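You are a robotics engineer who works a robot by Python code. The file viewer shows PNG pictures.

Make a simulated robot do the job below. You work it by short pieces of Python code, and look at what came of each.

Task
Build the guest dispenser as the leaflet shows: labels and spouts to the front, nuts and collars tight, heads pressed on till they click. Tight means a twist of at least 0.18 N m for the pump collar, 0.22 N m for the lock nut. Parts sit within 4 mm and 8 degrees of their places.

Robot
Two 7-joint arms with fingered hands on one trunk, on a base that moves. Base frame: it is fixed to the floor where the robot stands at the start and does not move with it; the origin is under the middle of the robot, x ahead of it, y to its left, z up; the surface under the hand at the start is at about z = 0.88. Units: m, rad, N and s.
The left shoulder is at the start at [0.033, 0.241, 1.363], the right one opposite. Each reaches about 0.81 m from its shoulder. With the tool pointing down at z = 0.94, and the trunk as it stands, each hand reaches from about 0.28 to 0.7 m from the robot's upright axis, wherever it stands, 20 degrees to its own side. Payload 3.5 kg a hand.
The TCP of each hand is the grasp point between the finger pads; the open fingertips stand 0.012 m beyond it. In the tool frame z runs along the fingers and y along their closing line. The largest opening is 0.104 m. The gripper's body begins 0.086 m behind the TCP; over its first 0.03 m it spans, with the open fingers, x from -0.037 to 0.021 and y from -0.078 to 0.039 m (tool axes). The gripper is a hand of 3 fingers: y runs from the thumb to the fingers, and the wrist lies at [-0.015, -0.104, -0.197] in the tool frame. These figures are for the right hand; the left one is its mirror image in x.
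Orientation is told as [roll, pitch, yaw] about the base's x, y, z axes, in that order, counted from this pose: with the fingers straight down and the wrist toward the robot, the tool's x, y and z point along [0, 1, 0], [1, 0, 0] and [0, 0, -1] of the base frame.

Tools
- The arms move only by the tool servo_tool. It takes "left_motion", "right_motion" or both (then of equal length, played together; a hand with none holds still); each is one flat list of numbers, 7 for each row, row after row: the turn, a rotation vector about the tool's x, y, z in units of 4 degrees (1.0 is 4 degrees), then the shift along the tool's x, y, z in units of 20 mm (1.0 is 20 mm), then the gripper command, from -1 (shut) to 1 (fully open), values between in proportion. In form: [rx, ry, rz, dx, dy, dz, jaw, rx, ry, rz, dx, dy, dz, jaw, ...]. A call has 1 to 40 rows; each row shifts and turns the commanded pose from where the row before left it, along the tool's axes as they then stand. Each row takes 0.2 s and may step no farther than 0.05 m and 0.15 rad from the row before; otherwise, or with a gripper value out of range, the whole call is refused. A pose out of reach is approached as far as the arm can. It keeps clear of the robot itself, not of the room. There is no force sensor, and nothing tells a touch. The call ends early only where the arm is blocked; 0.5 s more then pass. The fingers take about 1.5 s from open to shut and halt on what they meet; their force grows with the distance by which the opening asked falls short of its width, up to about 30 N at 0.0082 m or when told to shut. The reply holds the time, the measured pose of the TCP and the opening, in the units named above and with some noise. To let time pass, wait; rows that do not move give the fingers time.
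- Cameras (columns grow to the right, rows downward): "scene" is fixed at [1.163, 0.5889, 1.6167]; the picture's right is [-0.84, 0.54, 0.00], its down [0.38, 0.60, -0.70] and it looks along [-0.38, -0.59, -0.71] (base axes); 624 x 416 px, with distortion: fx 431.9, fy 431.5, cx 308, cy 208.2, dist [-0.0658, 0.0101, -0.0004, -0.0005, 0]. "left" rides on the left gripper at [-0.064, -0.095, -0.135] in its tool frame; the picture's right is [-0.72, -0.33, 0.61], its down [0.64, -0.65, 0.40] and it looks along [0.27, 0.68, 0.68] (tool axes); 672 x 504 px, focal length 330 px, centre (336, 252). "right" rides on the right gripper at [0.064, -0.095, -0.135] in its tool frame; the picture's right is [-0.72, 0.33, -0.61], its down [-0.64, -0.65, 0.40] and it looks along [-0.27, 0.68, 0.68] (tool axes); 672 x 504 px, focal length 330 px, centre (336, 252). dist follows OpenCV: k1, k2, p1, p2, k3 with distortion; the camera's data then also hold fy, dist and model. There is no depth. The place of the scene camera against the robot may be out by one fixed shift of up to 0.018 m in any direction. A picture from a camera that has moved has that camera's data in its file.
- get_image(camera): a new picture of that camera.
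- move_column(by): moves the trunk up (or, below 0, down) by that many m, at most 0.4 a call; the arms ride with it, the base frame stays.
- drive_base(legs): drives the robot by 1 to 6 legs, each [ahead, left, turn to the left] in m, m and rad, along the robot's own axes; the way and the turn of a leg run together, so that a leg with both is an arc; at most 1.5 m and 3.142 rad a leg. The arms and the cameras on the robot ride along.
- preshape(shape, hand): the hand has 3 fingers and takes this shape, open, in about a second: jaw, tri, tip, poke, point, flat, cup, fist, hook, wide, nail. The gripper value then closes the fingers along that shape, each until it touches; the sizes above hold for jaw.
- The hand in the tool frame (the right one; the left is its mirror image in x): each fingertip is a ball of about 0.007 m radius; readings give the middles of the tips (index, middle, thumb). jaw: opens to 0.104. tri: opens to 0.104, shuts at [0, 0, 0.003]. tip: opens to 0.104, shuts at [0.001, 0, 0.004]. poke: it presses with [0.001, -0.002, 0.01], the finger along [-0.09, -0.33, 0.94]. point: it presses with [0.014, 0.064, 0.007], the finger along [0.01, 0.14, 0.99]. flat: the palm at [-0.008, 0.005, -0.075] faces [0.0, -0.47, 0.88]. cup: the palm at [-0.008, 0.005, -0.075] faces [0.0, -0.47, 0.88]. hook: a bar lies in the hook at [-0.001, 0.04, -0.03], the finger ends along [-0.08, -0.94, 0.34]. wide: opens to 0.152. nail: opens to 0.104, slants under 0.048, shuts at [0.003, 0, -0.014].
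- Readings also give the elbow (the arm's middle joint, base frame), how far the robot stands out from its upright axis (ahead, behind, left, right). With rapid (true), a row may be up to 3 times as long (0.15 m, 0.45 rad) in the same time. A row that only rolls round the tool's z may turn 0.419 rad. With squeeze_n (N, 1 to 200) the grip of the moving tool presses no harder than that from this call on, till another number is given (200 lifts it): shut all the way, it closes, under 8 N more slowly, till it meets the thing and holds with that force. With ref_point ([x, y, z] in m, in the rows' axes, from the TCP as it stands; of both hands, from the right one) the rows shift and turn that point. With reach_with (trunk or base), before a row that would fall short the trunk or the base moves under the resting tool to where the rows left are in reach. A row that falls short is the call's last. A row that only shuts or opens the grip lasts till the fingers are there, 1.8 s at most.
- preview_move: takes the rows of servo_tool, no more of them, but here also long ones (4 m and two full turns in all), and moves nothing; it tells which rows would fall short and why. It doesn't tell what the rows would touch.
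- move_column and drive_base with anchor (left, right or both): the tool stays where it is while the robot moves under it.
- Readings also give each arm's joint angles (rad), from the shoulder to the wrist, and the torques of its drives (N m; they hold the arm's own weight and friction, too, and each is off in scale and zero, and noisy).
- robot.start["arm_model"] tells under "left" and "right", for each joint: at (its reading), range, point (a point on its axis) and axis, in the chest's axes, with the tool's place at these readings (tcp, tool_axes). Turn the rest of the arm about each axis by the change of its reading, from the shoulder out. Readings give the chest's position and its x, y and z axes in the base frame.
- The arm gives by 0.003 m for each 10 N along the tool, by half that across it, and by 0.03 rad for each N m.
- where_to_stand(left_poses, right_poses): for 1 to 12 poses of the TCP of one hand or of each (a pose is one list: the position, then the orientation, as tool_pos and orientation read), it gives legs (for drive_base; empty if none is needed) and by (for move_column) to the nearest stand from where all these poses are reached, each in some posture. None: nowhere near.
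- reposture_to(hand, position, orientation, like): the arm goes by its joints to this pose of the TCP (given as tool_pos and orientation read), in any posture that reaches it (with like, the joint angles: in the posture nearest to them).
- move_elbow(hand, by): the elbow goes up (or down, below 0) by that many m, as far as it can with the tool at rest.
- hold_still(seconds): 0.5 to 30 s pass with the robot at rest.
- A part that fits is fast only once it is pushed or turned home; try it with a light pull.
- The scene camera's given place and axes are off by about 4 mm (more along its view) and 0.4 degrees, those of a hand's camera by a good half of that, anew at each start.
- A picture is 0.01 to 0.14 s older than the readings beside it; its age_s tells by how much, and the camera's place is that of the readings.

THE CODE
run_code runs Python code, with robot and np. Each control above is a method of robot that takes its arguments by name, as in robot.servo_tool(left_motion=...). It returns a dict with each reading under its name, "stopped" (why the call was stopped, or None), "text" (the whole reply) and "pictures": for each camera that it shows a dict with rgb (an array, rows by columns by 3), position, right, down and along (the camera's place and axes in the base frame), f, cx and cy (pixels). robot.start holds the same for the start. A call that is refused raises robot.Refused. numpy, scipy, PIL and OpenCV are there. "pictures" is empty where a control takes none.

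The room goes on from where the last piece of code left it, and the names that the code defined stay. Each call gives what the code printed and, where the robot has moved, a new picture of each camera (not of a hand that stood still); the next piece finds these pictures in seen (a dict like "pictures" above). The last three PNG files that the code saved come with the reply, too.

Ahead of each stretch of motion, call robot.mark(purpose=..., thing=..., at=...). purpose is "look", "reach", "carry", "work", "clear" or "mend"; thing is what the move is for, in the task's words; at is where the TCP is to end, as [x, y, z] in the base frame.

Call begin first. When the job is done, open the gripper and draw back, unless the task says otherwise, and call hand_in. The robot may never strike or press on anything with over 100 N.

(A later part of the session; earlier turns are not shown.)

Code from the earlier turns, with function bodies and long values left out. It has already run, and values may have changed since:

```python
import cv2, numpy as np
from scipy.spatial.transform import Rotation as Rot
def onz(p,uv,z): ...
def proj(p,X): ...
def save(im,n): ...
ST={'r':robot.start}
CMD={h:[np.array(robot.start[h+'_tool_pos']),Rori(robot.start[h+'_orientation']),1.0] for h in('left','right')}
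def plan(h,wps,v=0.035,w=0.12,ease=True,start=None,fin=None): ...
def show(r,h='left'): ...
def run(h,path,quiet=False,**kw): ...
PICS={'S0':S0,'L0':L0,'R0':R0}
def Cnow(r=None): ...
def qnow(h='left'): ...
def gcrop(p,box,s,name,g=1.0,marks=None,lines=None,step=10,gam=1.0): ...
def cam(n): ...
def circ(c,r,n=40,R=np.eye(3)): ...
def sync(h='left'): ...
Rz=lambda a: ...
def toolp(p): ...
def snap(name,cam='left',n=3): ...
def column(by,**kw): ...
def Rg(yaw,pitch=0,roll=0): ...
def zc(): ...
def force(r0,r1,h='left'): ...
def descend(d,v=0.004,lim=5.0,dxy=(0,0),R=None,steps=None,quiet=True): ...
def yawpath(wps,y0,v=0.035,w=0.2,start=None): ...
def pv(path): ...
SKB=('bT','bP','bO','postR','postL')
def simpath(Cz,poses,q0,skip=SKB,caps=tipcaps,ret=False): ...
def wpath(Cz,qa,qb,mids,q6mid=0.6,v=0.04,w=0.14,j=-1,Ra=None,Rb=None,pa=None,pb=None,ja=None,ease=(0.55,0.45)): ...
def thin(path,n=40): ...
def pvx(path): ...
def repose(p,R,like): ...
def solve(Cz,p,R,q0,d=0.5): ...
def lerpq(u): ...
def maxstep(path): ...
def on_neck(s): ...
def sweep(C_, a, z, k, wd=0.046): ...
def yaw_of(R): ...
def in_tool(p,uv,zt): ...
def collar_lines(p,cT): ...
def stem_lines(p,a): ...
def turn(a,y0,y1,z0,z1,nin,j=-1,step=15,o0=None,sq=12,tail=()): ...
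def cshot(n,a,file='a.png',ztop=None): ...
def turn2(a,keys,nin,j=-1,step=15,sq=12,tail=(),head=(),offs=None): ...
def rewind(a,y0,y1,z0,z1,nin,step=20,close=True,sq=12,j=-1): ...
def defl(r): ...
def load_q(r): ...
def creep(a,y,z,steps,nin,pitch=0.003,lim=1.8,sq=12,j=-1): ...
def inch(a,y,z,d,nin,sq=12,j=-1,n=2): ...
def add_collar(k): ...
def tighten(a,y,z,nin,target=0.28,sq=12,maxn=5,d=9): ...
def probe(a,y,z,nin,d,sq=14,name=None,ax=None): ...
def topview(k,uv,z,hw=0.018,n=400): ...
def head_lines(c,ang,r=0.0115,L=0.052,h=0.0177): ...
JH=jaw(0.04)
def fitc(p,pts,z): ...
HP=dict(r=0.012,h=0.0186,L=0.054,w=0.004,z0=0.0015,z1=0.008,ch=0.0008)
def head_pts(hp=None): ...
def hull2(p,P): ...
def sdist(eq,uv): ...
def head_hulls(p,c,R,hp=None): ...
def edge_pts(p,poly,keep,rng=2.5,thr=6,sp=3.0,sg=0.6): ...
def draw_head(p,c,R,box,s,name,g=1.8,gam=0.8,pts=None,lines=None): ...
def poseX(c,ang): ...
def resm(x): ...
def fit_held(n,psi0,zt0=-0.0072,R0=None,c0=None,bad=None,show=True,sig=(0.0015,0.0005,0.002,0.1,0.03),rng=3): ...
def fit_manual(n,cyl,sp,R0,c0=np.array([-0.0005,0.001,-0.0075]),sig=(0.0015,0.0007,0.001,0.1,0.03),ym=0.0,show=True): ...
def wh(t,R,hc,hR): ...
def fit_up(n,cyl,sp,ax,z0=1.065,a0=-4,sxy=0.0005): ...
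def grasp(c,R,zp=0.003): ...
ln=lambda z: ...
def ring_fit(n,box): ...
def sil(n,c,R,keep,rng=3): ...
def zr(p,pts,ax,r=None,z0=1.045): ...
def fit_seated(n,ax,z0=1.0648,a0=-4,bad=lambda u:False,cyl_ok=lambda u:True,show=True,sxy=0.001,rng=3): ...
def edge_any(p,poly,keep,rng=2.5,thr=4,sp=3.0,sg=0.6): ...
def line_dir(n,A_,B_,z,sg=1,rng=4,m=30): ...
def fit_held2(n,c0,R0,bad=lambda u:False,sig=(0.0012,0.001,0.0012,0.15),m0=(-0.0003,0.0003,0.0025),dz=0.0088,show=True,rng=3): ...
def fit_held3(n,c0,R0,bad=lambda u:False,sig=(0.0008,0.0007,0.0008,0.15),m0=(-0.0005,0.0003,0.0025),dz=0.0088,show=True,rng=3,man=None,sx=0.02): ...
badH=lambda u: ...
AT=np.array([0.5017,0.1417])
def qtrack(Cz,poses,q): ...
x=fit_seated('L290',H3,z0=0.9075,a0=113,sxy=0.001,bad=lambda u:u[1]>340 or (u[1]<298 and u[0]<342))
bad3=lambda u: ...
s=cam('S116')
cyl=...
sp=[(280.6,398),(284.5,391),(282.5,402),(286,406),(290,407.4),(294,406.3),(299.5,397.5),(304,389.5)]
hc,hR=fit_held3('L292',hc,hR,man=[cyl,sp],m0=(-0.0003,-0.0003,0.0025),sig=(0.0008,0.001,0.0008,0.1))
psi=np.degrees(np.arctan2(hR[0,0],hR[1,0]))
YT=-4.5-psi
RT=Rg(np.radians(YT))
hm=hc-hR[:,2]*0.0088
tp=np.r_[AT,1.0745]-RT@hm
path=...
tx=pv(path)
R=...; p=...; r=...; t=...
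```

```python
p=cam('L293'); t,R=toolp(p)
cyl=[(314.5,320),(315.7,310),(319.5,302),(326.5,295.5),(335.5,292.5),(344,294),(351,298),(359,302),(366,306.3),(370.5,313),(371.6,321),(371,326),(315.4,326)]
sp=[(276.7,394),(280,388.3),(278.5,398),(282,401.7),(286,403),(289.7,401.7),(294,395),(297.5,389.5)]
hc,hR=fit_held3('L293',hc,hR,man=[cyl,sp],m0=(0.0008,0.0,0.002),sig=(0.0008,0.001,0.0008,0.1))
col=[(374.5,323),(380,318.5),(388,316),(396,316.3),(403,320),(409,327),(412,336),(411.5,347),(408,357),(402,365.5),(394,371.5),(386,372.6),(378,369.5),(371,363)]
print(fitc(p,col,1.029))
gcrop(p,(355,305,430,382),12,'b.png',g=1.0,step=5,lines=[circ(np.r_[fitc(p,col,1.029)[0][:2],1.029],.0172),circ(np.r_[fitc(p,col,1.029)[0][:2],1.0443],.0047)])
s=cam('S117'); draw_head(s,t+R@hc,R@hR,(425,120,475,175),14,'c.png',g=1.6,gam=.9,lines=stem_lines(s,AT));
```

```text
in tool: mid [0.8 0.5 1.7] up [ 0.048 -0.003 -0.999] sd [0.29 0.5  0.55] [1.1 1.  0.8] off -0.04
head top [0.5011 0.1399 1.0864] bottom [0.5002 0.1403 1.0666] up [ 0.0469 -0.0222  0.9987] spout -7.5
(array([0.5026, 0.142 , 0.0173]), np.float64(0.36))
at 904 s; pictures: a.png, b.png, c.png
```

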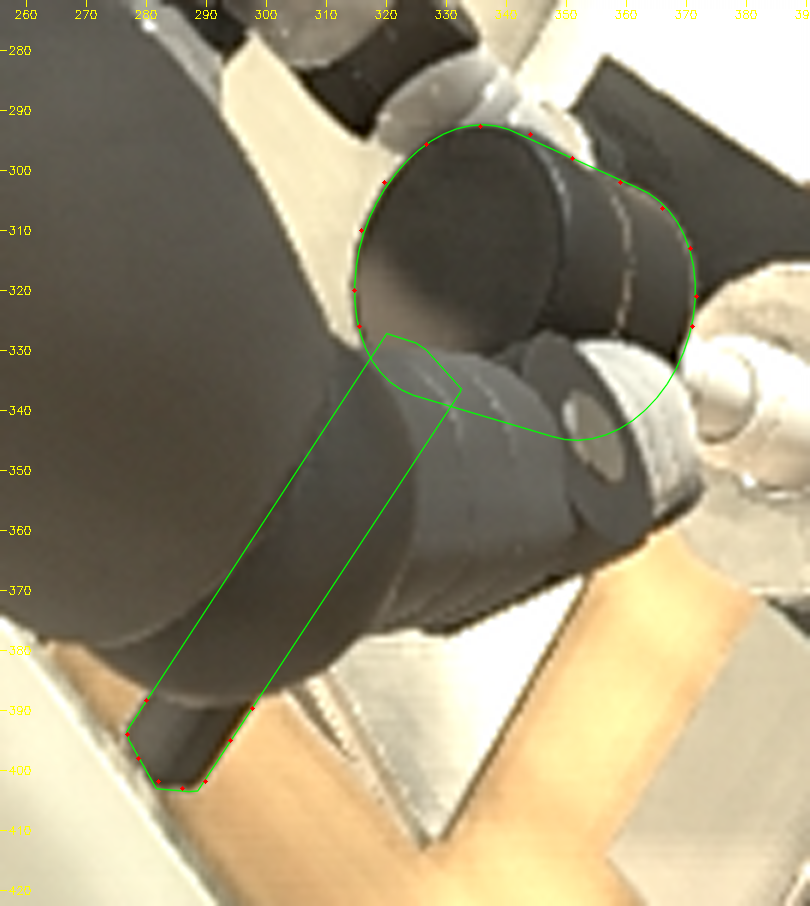

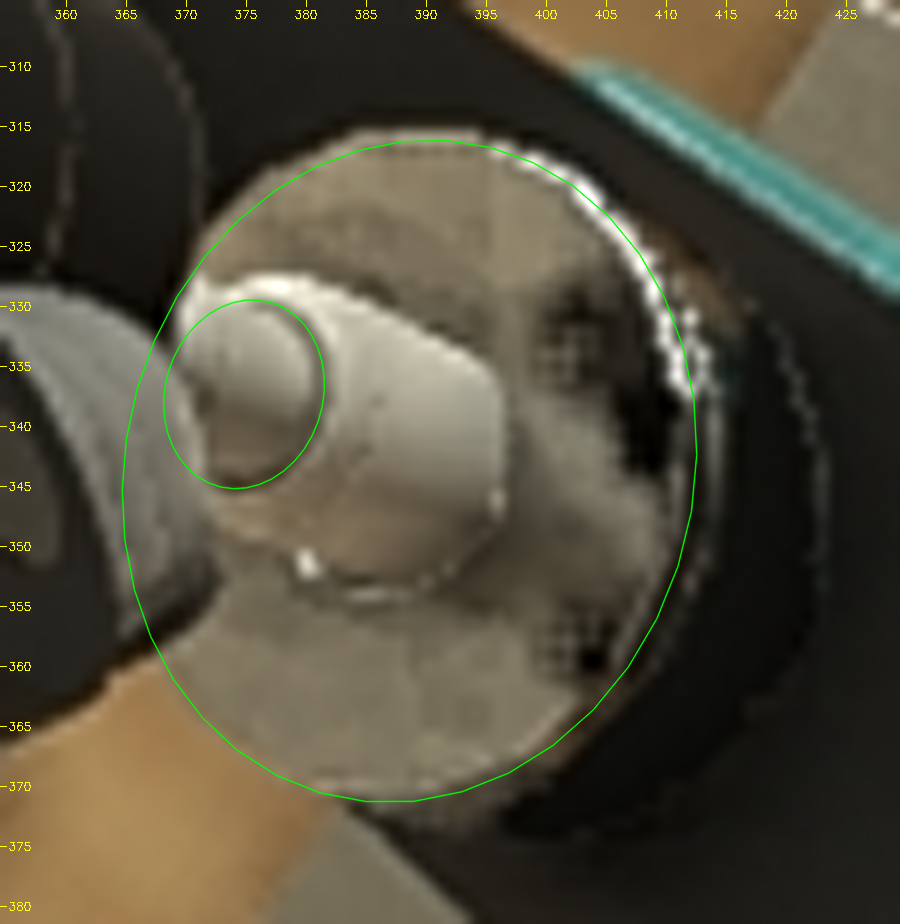

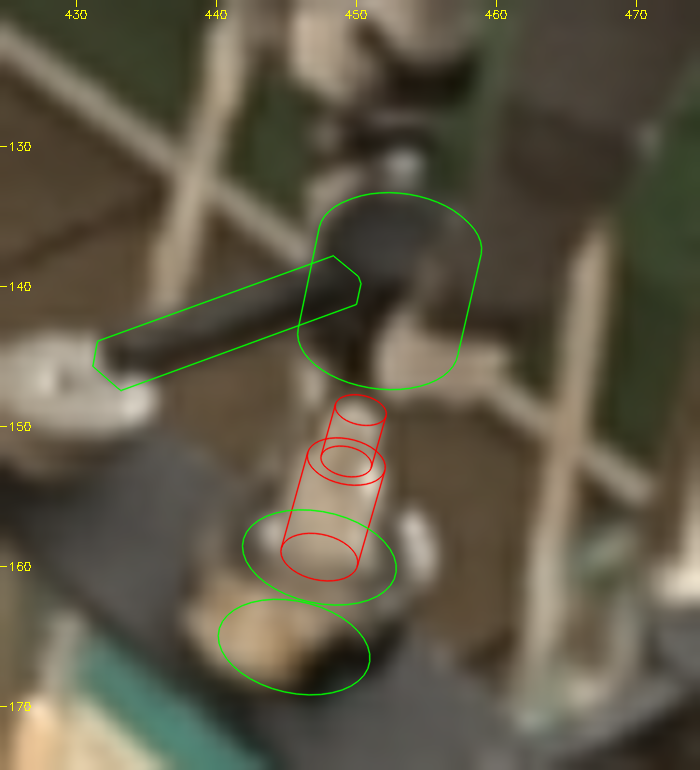

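```python
ATp=np.array([0.5025,0.1419]); upv=R@hR[:,2]; D=Rz(np.radians(3))@Rot.from_rotvec(0.8*np.cross(upv,[0,0,1])).as_matrix()
pc,Rc_,_=CMD['left']; hb=hc-hR[:,2]*HP['h']
want=np.r_[ATp,1.0555]-D@R@hb; dp=want-t; print(dp)
dp[:2]*=0.85
path=plan('left',[(pc+dp,D@Rc_,-1)],v=0.004,w=0.03); print(pv(path),len(path))
robot.mark(purpose='work',thing='head',at=[0.502,0.142,1.056])
r=run('left',path); rA=r; snap('L294'); print(r['left_fingertips'])
p=cam('L294'); t,R=toolp(p); wh(t,R,hc,hR)
draw_head(p,t+R@hc,R@hR,(265,275,435,420),6,'b.png',g=1.3,gam=.9,lines=[circ(np.r_[ATp,1.029],.0172),circ(np.r_[ATp,1.0443],.0047)]);
```

```text
[ 0.0018  0.0018 -0.0112]
every row is in reach 4
t 905.4 stop: None | left [0.5012 0.1418 1.0677] [ 0.038  0.003 -1.993] w 0.0182 | err mm [-1.8 -1.8  2.1] mrad [3. 3. 1.]
   q [0.243, 1.353, -2.321, 1.993, 1.691, 1.077, -0.993] tau [-1.46, 8.83, -2.45, 2.36, -0.44, 0.38, 0.07] el [0.7013, 0.1172, 1.4728] chest [0.1706, 0.0598, 1.5618]
[[0.0002, 0.015, 0.0049], [0.0081, -0.0019, -0.0589], [-0.0004, -0.017, 0.0029]]
head top [0.5024 0.1411 1.074 ] bottom [0.5022 0.1412 1.0542] up [ 0.0097 -0.0041  0.9999] spout -4.7
at 905 s; pictures: scene, left, b.png
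```

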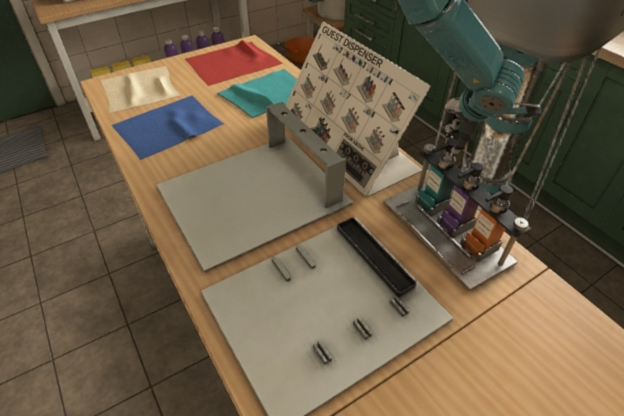

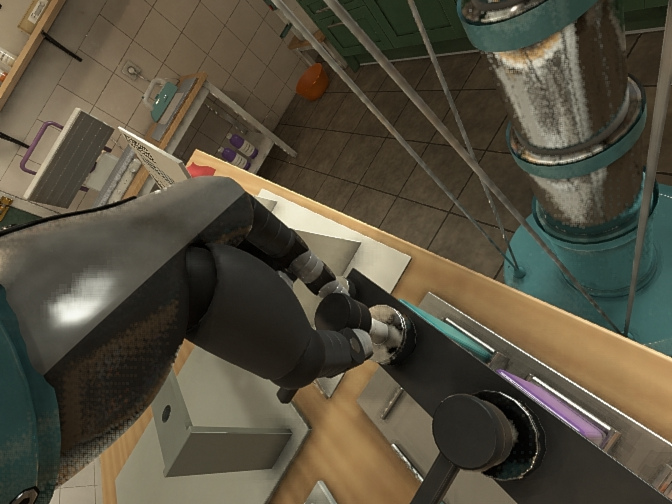

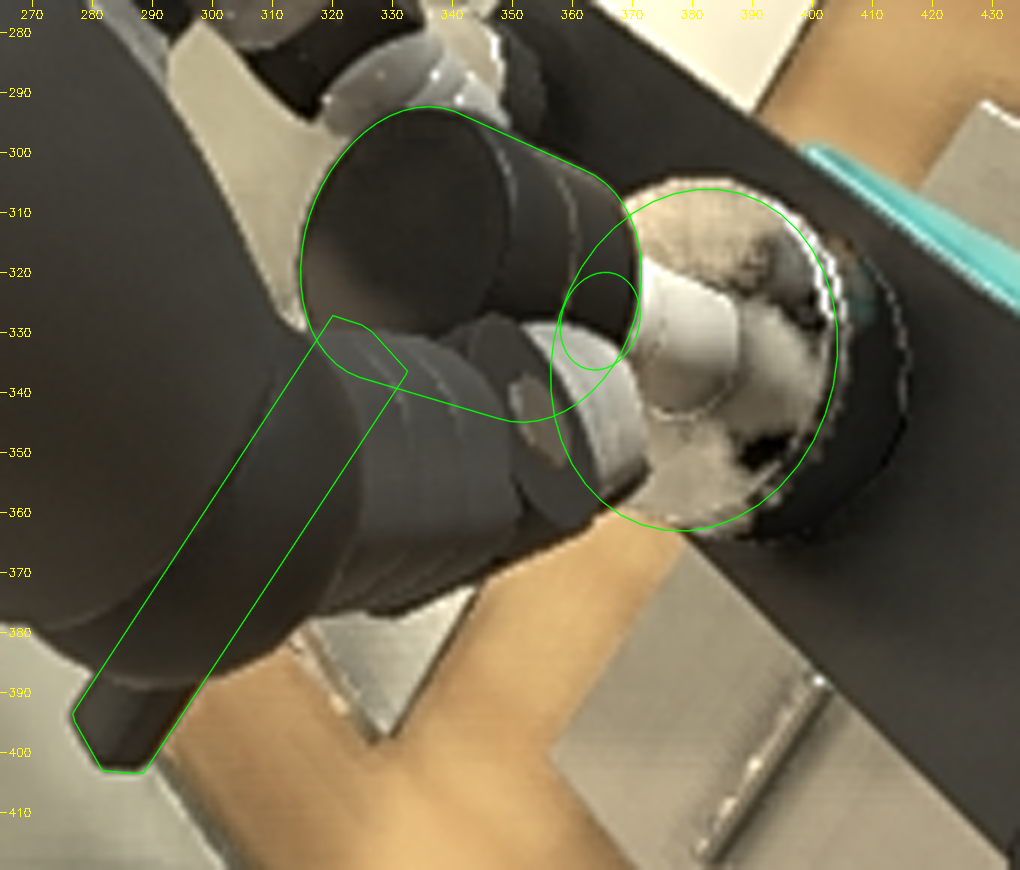

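```python
descend(0,steps=[0.0085],v=0.003,lim=12); show(ST['r'])
snap('L295'); print(ST['r']['left_fingertips'])
p=cam('L295'); t,R=toolp(p); wh(t,R,hc,hR)
draw_head(p,t+R@hc,R@hR,(265,275,435,420),6,'b.png',g=1.3,gam=.9,lines=[circ(np.r_[ATp,1.029],.0172)]);
```

```text
down 8.5 mm: force [-0.1  0.2  7. ] give mm [-0.9  1.   0.8] w 0.0181
t 906.3 stop: None | left [0.5003 0.1428 1.06  ] [ 0.038  0.002 -1.993] w 0.0181 | err mm [-2.7 -0.8  2.9] mrad [2. 3. 1.]
   q [0.138, 1.346, -2.197, 1.965, 1.684, 1.051, -0.988] tau [-1.81, 8.1, -1.63, 1.12, 0.1, 0.06, 0.01] el [0.6978, 0.1261, 1.4713] chest [0.1703, 0.0598, 1.5638]
[[-0.0004, 0.0148, 0.0039], [0.0081, -0.0019, -0.0589], [-0.0004, -0.017, 0.0029]]
head top [0.5015 0.1419 1.0679] bottom [0.5013 0.142  1.0481] up [ 0.0106 -0.0033  0.9999] spout -4.7
at 906 s; pictures: scene, left, b.png
```

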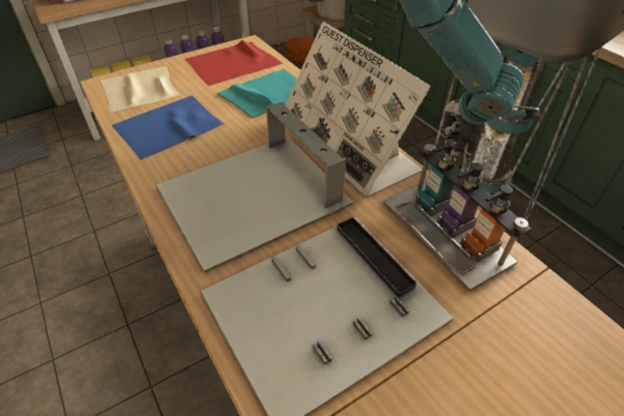

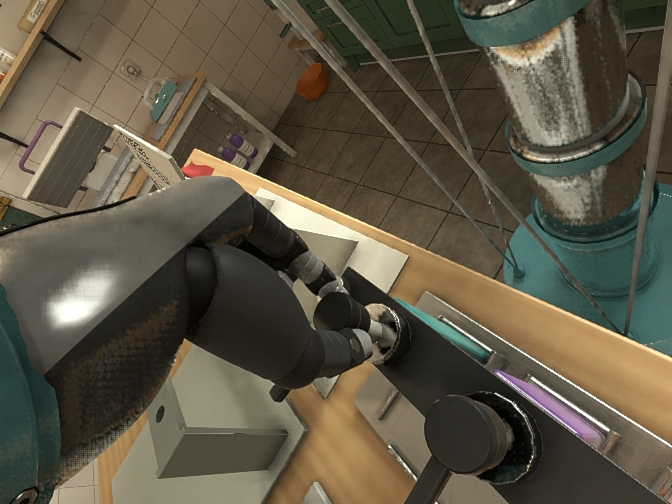

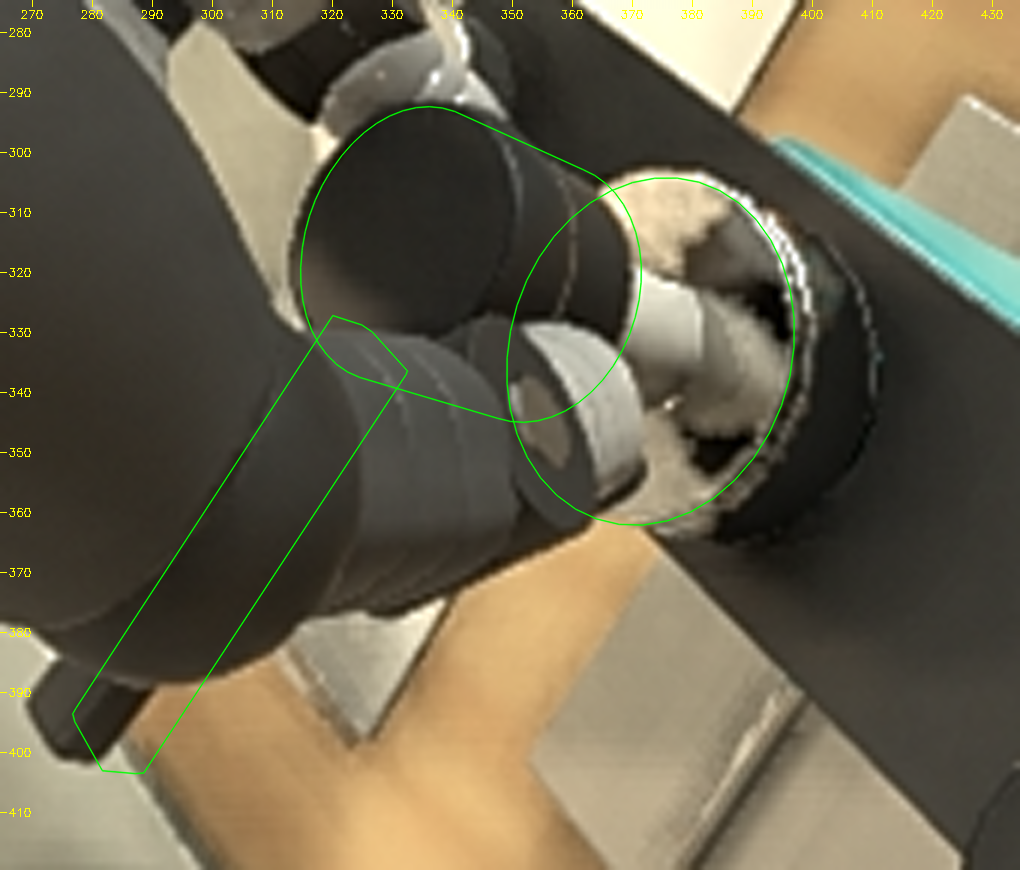

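```python
cyl=[(312.9,319),(314.3,309),(318,301),(325,294.7),(334,291.7),(343,292.8),(351,297),(358,302),(365,307),(369.3,313),(370.4,321),(369.7,326),(313.8,326)]
sp=[(269.2,391.5),(273,385.7),(271,396),(275,400),(279,401.4),(282.5,400),(286.5,394.5),(290,389.7)]
hc2,hR2=fit_held3('L295',hc,hR,man=[cyl,sp],m0=(0.0008,0.0003,0.0008),sig=(0.001,0.001,0.001,0.3),sx=0.04)
col=[(366,305.5),(372,303.3),(381,303.5),(389,307.5),(395,314),(398,322),(398,333),(395,344),(389.5,353),(382,360),(374,363)]
print(fitc(p,col,1.029))
snap('S118','scene'); s=cam('S118'); draw_head(s,t+R@hc2,R@hR2,(425,125,475,175),14,'c.png',g=1.6,gam=.9);
```

```text
in tool: mid [0.6 0.3 0.2] up [-0.033 -0.001 -0.999] sd [0.35 0.62 0.59] [2.1 1.2 0.7] off 0.13
head top [0.5006 0.1425 1.0694] bottom [0.5019 0.1419 1.0497] up [-0.0646  0.0287  0.9975] spout -5.4
(array([0.5022, 0.1421, 0.0178]), np.float64(0.18))
at 906 s; pictures: a.png, c.png
```

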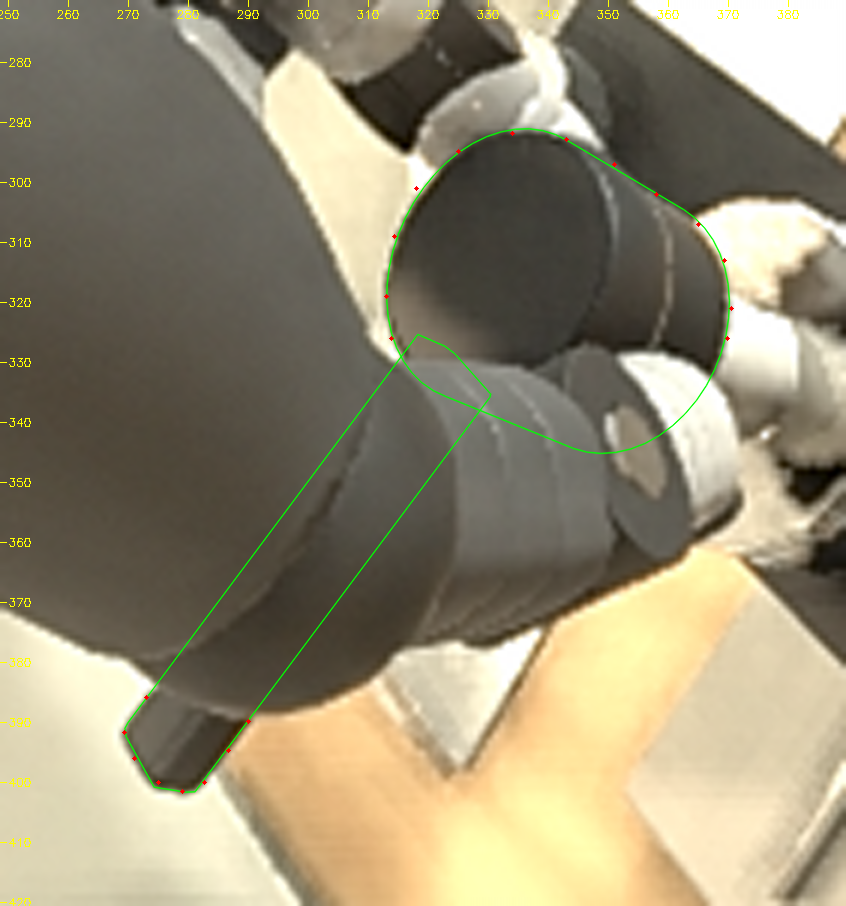

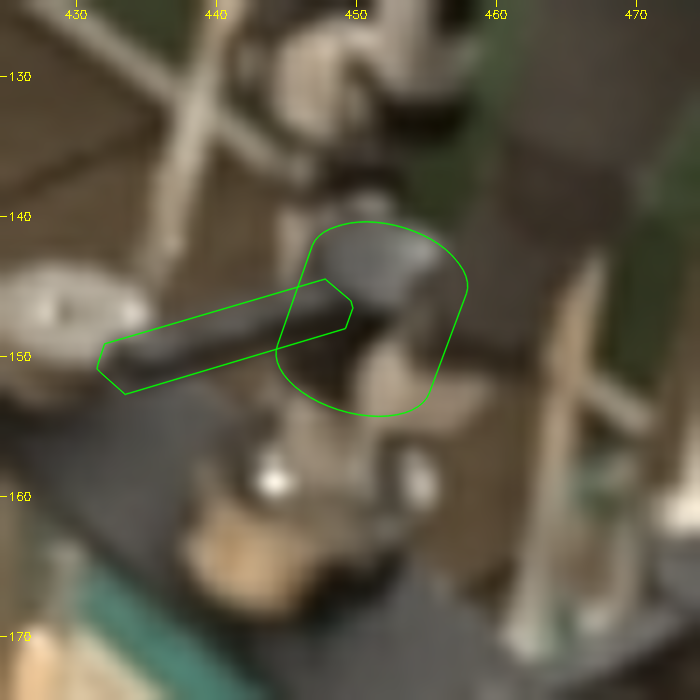

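```python
pc,Rc_,_=CMD['left']; p1=pc+[0.0013,-0.0004,-0.002]
r=run('left',plan('left',[(p1,None,-1),(p1+[0,0,-0.0105],None,-1)],v=0.0025,ease=False),squeeze_n=20); print(force(rA,r), r['left_fingertips'])
snap('L296'); p=cam('L296'); t,R=toolp(p)
draw_head(p,np.r_[0.5022,0.1420,1.0637],Rz(np.radians(-4.5)),(260,275,430,420),6,'b.png',g=1.3,gam=.9,lines=[circ(np.r_[0.5022,0.142,1.029],.0172)]);
```

```text
t 907.8 stop: None | left [0.5013 0.1421 1.0522] [ 0.035  0.    -1.991] w 0.0179 | err mm [-3.  -1.1  7.6] mrad [1. 7. 3.]
   q [0.075, 1.339, -2.121, 1.939, 1.674, 1.031, -0.974] tau [-1.79, 6.17, -1.09, -1.01, 1.03, -0.74, -0.02] el [0.696, 0.1293, 1.4659] chest [0.1699, 0.0605, 1.5609]
[ 0.6 -0.2 20. ] [[-0.0007, 0.0137, 0.0022], [0.0081, -0.0019, -0.0589], [0.0008, -0.0157, 0.0029]]
at 908 s; pictures: scene, left, b.png
```

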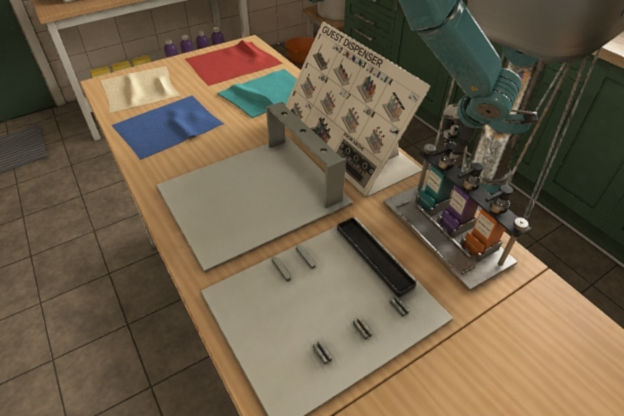

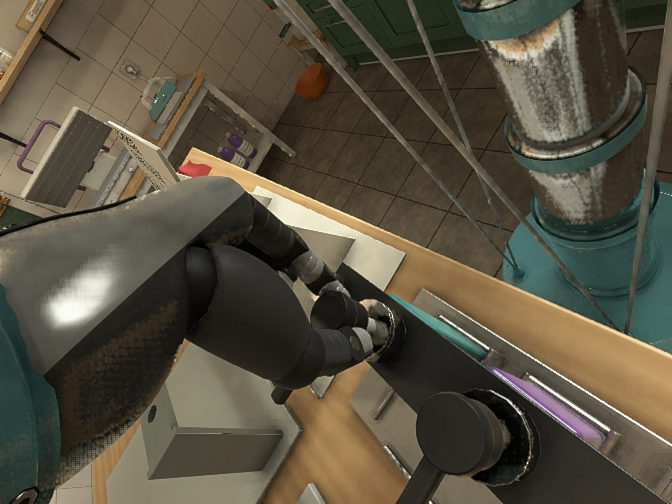

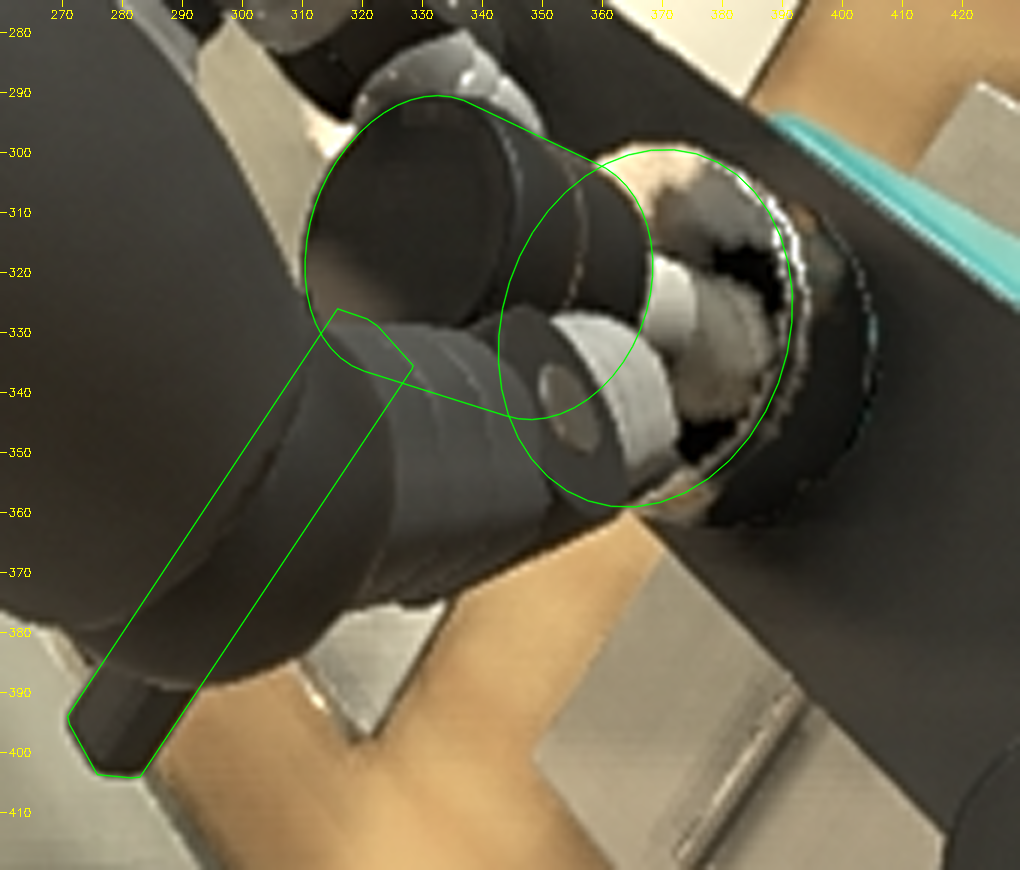

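```python
pc,Rc_,_=CMD['left']
r=run('left',plan('left',[(pc+[0,0,0.0115],None,-1)],v=0.004,ease=False)); print(force(rA,r), r['left_fingertips'])
snap('L297'); p=cam('L297')
draw_head(p,np.r_[0.5022,0.1420,1.0637],Rz(np.radians(-4.5)),(260,275,430,420),6,'b.png',g=1.3,gam=.9,lines=[circ(np.r_[0.5022,0.142,1.029],.0172)]);
save(np.hstack([gcrop(cam(n),(350,300,405,345),10,None,g=1.3,step=5) for n in('L296','L297')]),'a.png')
```

```text
t 908.7 stop: None | left [0.5026 0.1415 1.0555] [ 0.037  0.004 -1.993] w 0.0167 | err mm [-1.7 -1.7 -0.6] mrad [4. 3. 1.]
   q [0.075, 1.354, -2.119, 1.957, 1.674, 1.025, -0.983] tau [-1.7, 9.49, -1.84, 2.47, -0.54, 0.93, 0.04] el [0.6954, 0.1278, 1.4706] chest [0.1694, 0.0612, 1.5614]
[-1.3  1.  -3.1] [[-0.0012, 0.0133, 0.0043], [0.0081, -0.0019, -0.0589], [-0.0011, -0.0165, 0.0028]]
at 909 s; pictures: scene, left, b.png, a.png
```

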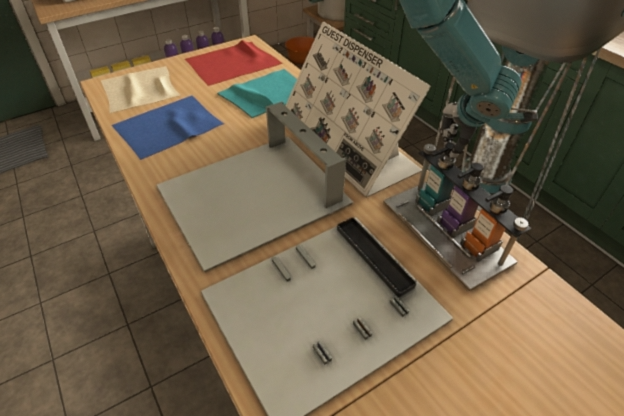

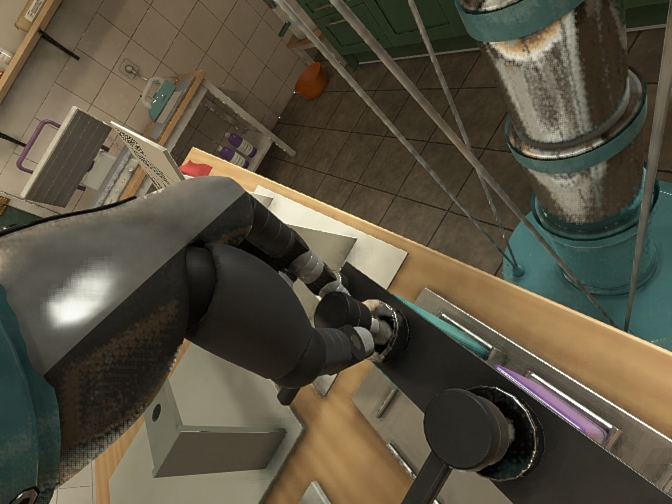

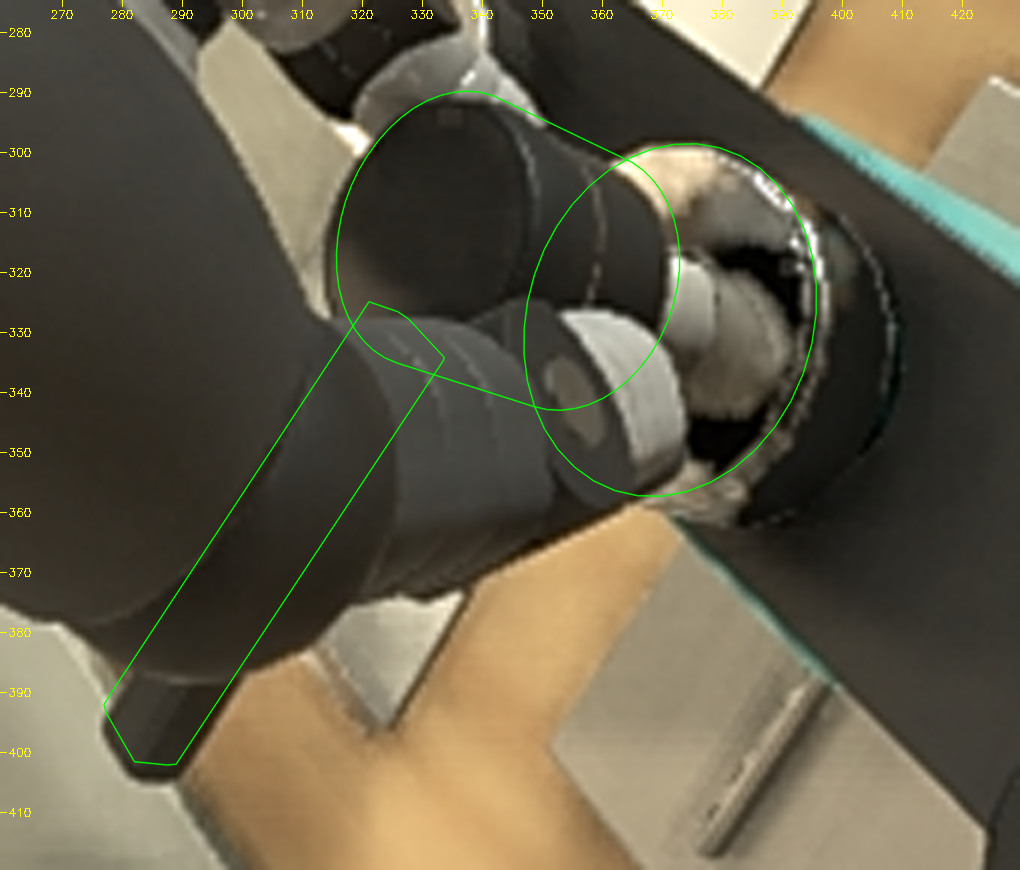

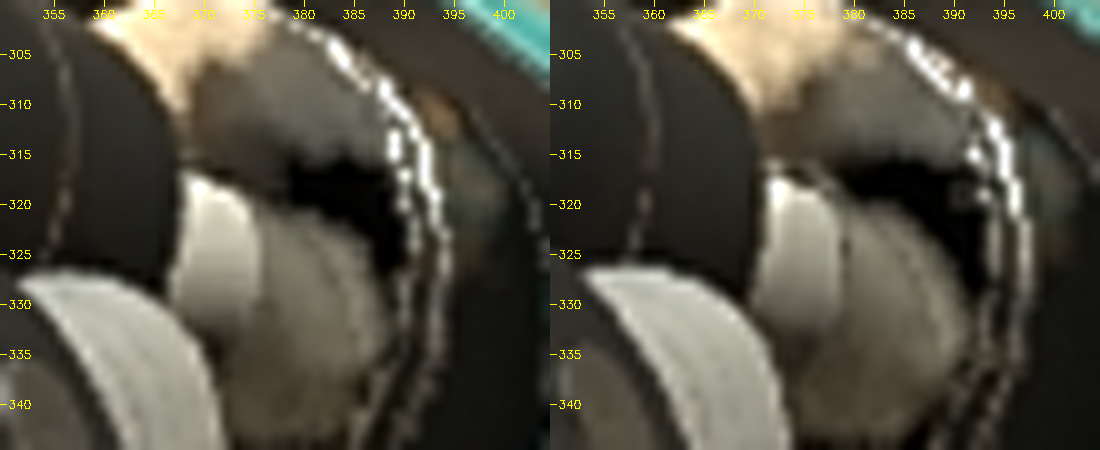

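```python
pc,Rc_,_=CMD['left']; p0=pc+[0,0,-0.0025]
robot.mark(purpose='clear',thing='head',at=[0.51,0.142,1.09])
r=run('left',[(p0,Rc_,-1),(p0,Rc_,-1)],squeeze_n=8); print(force(rA,r))
r=run('left',[(p0,Rc_,JH)]); print(force(rA,r), r['left_fingertips'])
snap('L298'); snap('S119','scene'); p=cam('L298')
draw_head(p,np.r_[0.5022,0.1420,1.0637],Rz(np.radians(-4.5)),(260,275,430,420),6,'b.png',g=1.3,gam=.9,lines=[circ(np.r_[0.5022,0.142,1.029],.0172)]);
s=cam('S119'); draw_head(s,np.r_[0.5022,0.1420,1.0637],Rz(np.radians(-4.5)),(420,130,520,205),10,'c.png',g=1.6,gam=.9);
```

```text
t 909.5 stop: None | left [0.5023 0.1412 1.055 ] [ 0.034  0.002 -1.994] w 0.0179 | err mm [-2.  -2.   1.4] mrad [4. 7. 0.]
   q [0.077, 1.353, -2.117, 1.955, 1.674, 1.025, -0.979] tau [-1.88, 9.17, -2.17, 1.54, -0.27, 0.69, 0.07] el [0.6954, 0.1278, 1.4706] chest [0.1692, 0.0612, 1.5616]
[-1.5  0.2  0. ]
t 910.9 stop: None | left [0.5029 0.1412 1.0551] [ 0.036  0.004 -1.991] w 0.0389 | err mm [-1.4 -2.   1.5] mrad [5. 4. 3.]
   q [0.077, 1.353, -2.117, 1.955, 1.674, 1.025, -0.979] tau [-2.23, 8.39, -2.11, 2.03, -0.39, 0.41, 0.08] el [0.6954, 0.1278, 1.4706] chest [0.1693, 0.0611, 1.5616]
[-0.   0.1  1. ] [[0.0, 0.0276, 0.0038], [0.0089, -0.0043, -0.0487], [0.0003, -0.0277, 0.0032]]
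at 911 s; pictures: scene, left, b.png, c.png
```

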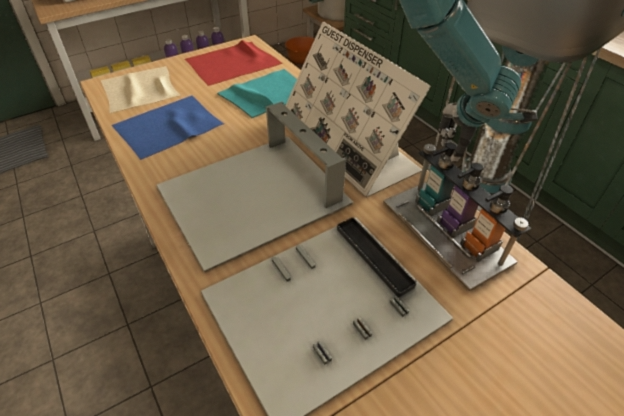

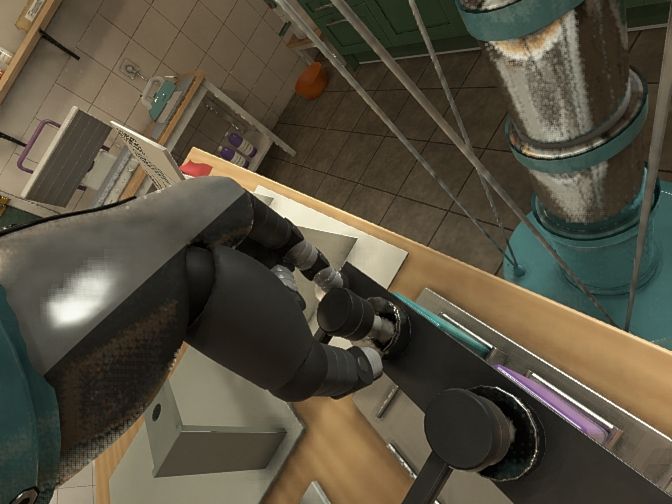

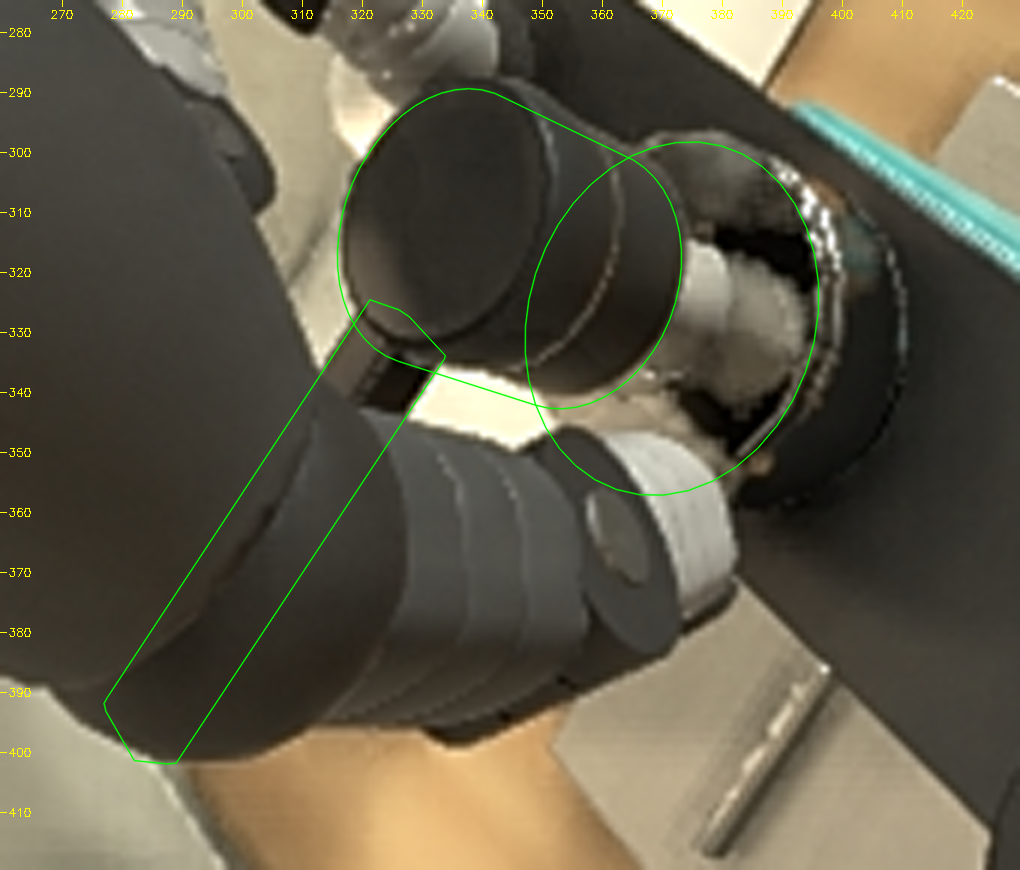

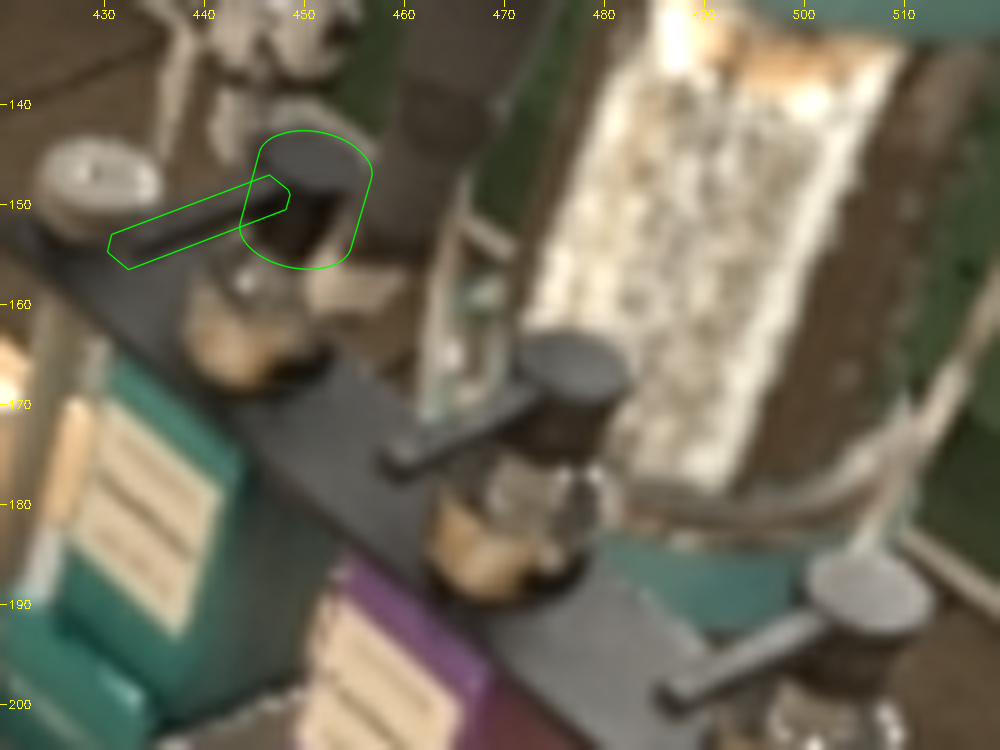

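```python
for n in('L75','L76','L77','L78','L84','L89','L163','L164','L165','L166','L183','L204','L205','L206','L208','L209','L210','L211','L218','L219','L220','L221','L222','L223','L282','L279'):
    if n in PICS:
        p=cam(n); C4=np.array([[.70,.065,.9],[.752,.065,.9],[.752,.29,.9],[.70,.29,.9]]); uv=proj(p,C4)
        print(n,np.round(p['position'],2),uv.astype(int).tolist())
gcrop(cam('L257'),(260,0,540,100),4,'a.png',g=1.4,step=20)
gcrop(cam('L259'),(380,130,672,240),4,'b.png',g=1.6,step=20)
gcrop(cam('L282'),(370,105,480,230),8,'c.png',g=2.2,gam=0.8);
```

```text
L75 [0.64 0.44 1.07] [[320, 89], [288, 120], [319, 267], [373, 230]]
L76 [0.63 0.44 1.04] [[297, 68], [264, 101], [285, 250], [341, 208]]
L77 [0.64 0.44 1.04] [[297, 66], [264, 100], [285, 251], [342, 209]]
L78 [0.63 0.44 1.13] [[350, 128], [319, 154], [362, 296], [411, 268]]
L84 [0.4  0.31 1.16] [[460, 60], [427, 60], [323, 204], [346, 218]]
L89 [0.4  0.32 1.16] [[447, 65], [414, 65], [316, 209], [339, 222]]
L163 [0.41 0.3  1.16] [[499, 42], [463, 39], [342, 187], [363, 203]]
L164 [0.4  0.35 1.16] [[401, 90], [372, 95], [299, 235], [324, 243]]
L165 [0.61 0.43 1.16] [[211, 786], [213, 937], [579, 998], [499, 764]]
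L166 [0.44 0.26 1.16] [[712, -7], [661, -28], [419, 135], [434, 165]]
L183 [0.74 0.18 1.24] [[419, 328], [368, 323], [344, 630], [419, 647]]
L204 [0.41 0.15 1.21] [[471, 150], [446, 132], [322, 246], [333, 270]]
L205 [0.41 0.15 1.19] [[465, 139], [439, 121], [311, 240], [322, 265]]
L206 [0.41 0.15 1.17] [[459, 129], [433, 111], [302, 235], [313, 260]]
L208 [0.48 0.11 1.17] [[677, 110], [666, 58], [403, 142], [397, 178]]
L209 [0.39 0.19 1.17] [[387, 158], [361, 151], [267, 289], [284, 309]]
L210 [0.48 0.1  1.17] [[677, 109], [667, 57], [403, 142], [396, 178]]
L211 [0.5  0.1  1.16] [[752, 129], [756, 63], [436, 124], [423, 164]]
L218 [0.42 0.23 1.21] [[530, 99], [498, 84], [359, 211], [374, 234]]
L219 [0.42 0.23 1.19] [[527, 84], [494, 70], [351, 203], [367, 226]]
L220 [0.42 0.23 1.17] [[523, 74], [490, 60], [344, 198], [359, 221]]
L221 [0.52 0.18 1.17] [[1216, 193], [1241, 74], [562, 111], [538, 162]]
L222 [0.5  0.18 1.17] [[1038, 109], [1021, 21], [513, 114], [501, 161]]
L223 [0.5  0.18 1.16] [[1045, 106], [1028, 17], [512, 112], [500, 159]]
L282 [ 0.9  -0.19  1.24] [[443, 232], [466, 202], [394, 119], [380, 146]]
L279 [ 0.89 -0.2   1.04] [[310, 209], [328, 167], [282, 77], [272, 113]]
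at 911 s; pictures: a.png, b.png, c.png
```

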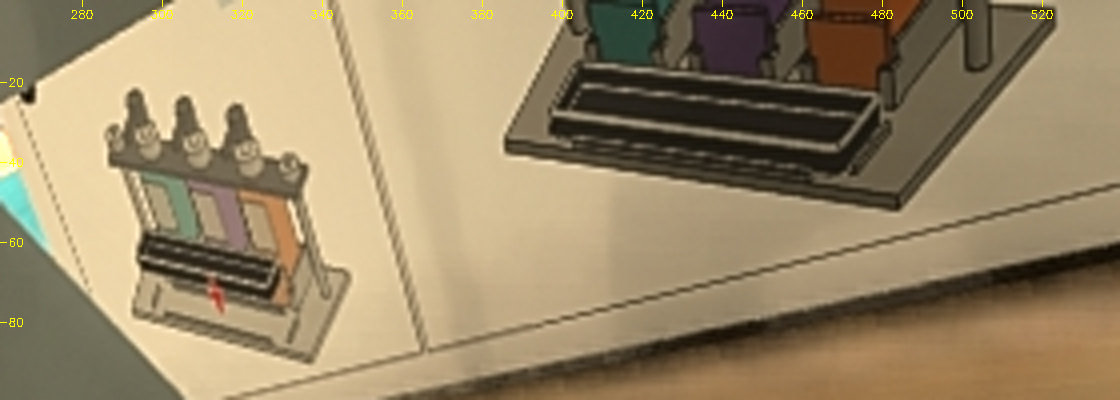

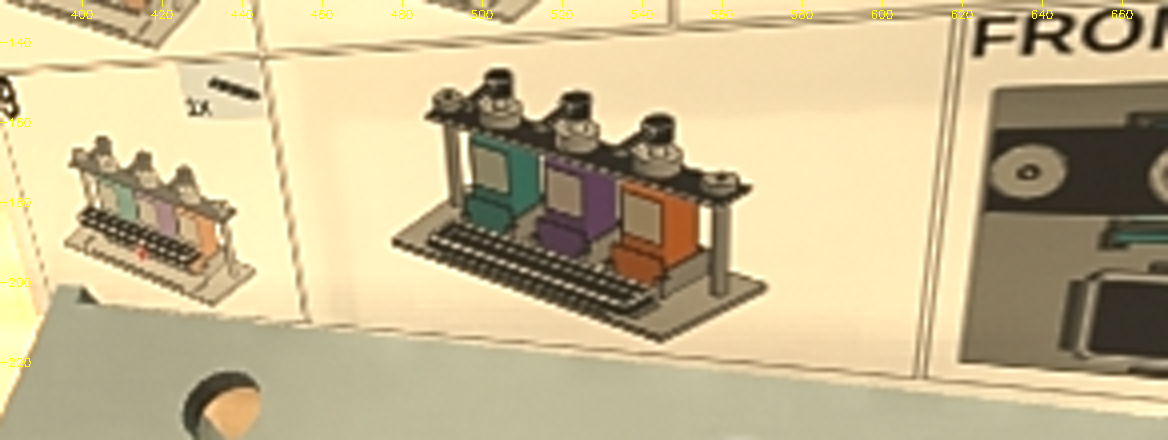

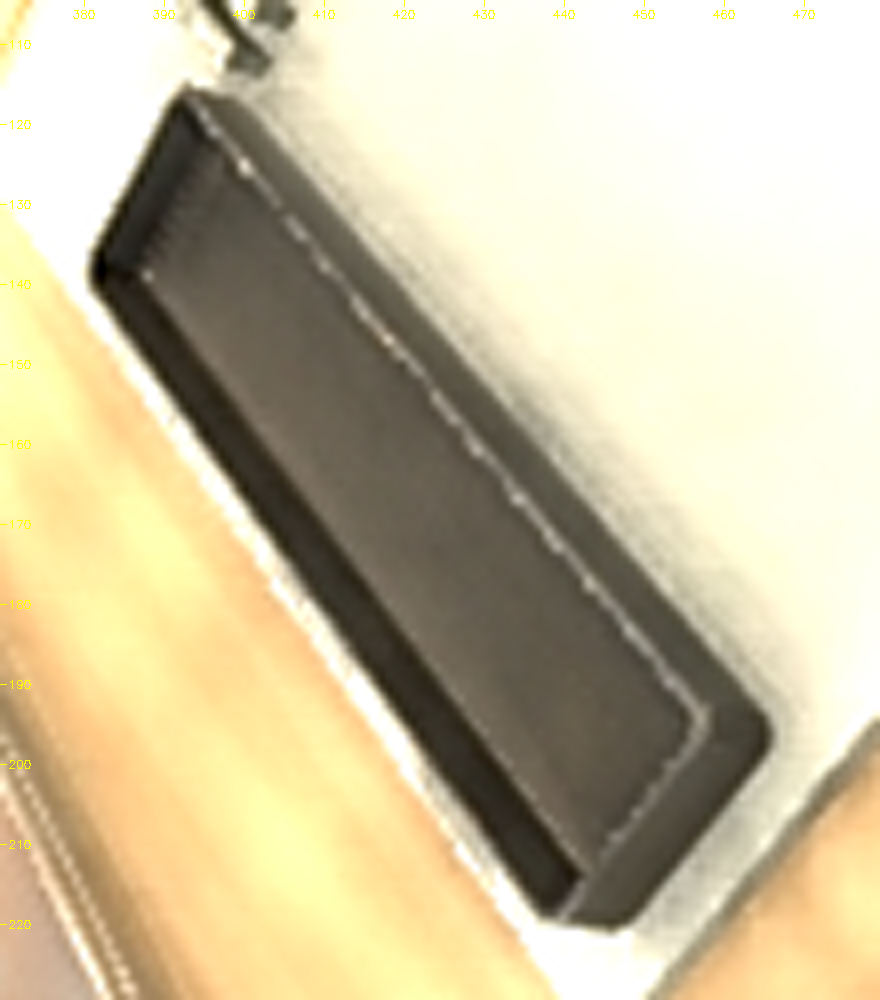

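```python
def tray_pts(L,W,H,rc=0.004):
    a=np.linspace(0,np.pi/2,5); o=[]
    for k,(sx,sy) in enumerate(((1,1),(-1,1),(-1,-1),(1,-1))):
        o+=[(sx*(W/2-rc)+rc*np.cos(t+k*np.pi/2),sy*(L/2-rc)+rc*np.sin(t+k*np.pi/2)) for t in a]
    o=np.array(o); return np.vstack([np.c_[o,np.zeros(len(o))],np.c_[o,np.full(len(o),H)]])
def tray_hull(p,x,z=0.8877): return hull2(p,tray_pts(*x[3:6])@Rz(x[2]).T+np.r_[x[:2],z])
def tray_lines(x,z=0.8877):
    P=tray_pts(*x[3:6])@Rz(x[2]).T+np.r_[x[:2],z]; n=len(P)//2; return [np.vstack([P[:n],P[:1]]),np.vstack([P[n:],P[n:n+1]])]
p=cam('L282'); print([np.round(onz(p,uv,0.903),4) for uv in[(392.5,116),(381,138),(438.5,220),(458,194)]],[np.round(onz(p,uv,0.8877),4) for uv in[(446.5,221),(466.5,197)]])
xt=np.array([0.726,0.177,0.0,0.225,0.048,0.015])
ims=[]
for n in('L282','L279','L78','L208','L211','L183'):
    p=cam(n); h=tray_hull(p,xt)[0]; c=np.clip(h.mean(0),130,[540,374]).astype(int); ims.append(gcrop(p,(c[0]-130,c[1]-130,c[0]+130,c[1]+130),1.7,None,g=1.4,lines=tray_lines(xt),step=50))
save(np.vstack([np.hstack(ims[:3]),np.hstack(ims[3:])]),'a.png')
```

```text
[array([0.7542, 0.2963, 0.903 ]), array([0.7126, 0.297 , 0.903 ]), array([0.7075, 0.0821, 0.903 ]), array([0.752 , 0.0823, 0.903 ])] [array([0.7076, 0.0822, 0.8877]), array([0.7511, 0.0806, 0.8877])]
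at 911 s; pictures: a.png
```

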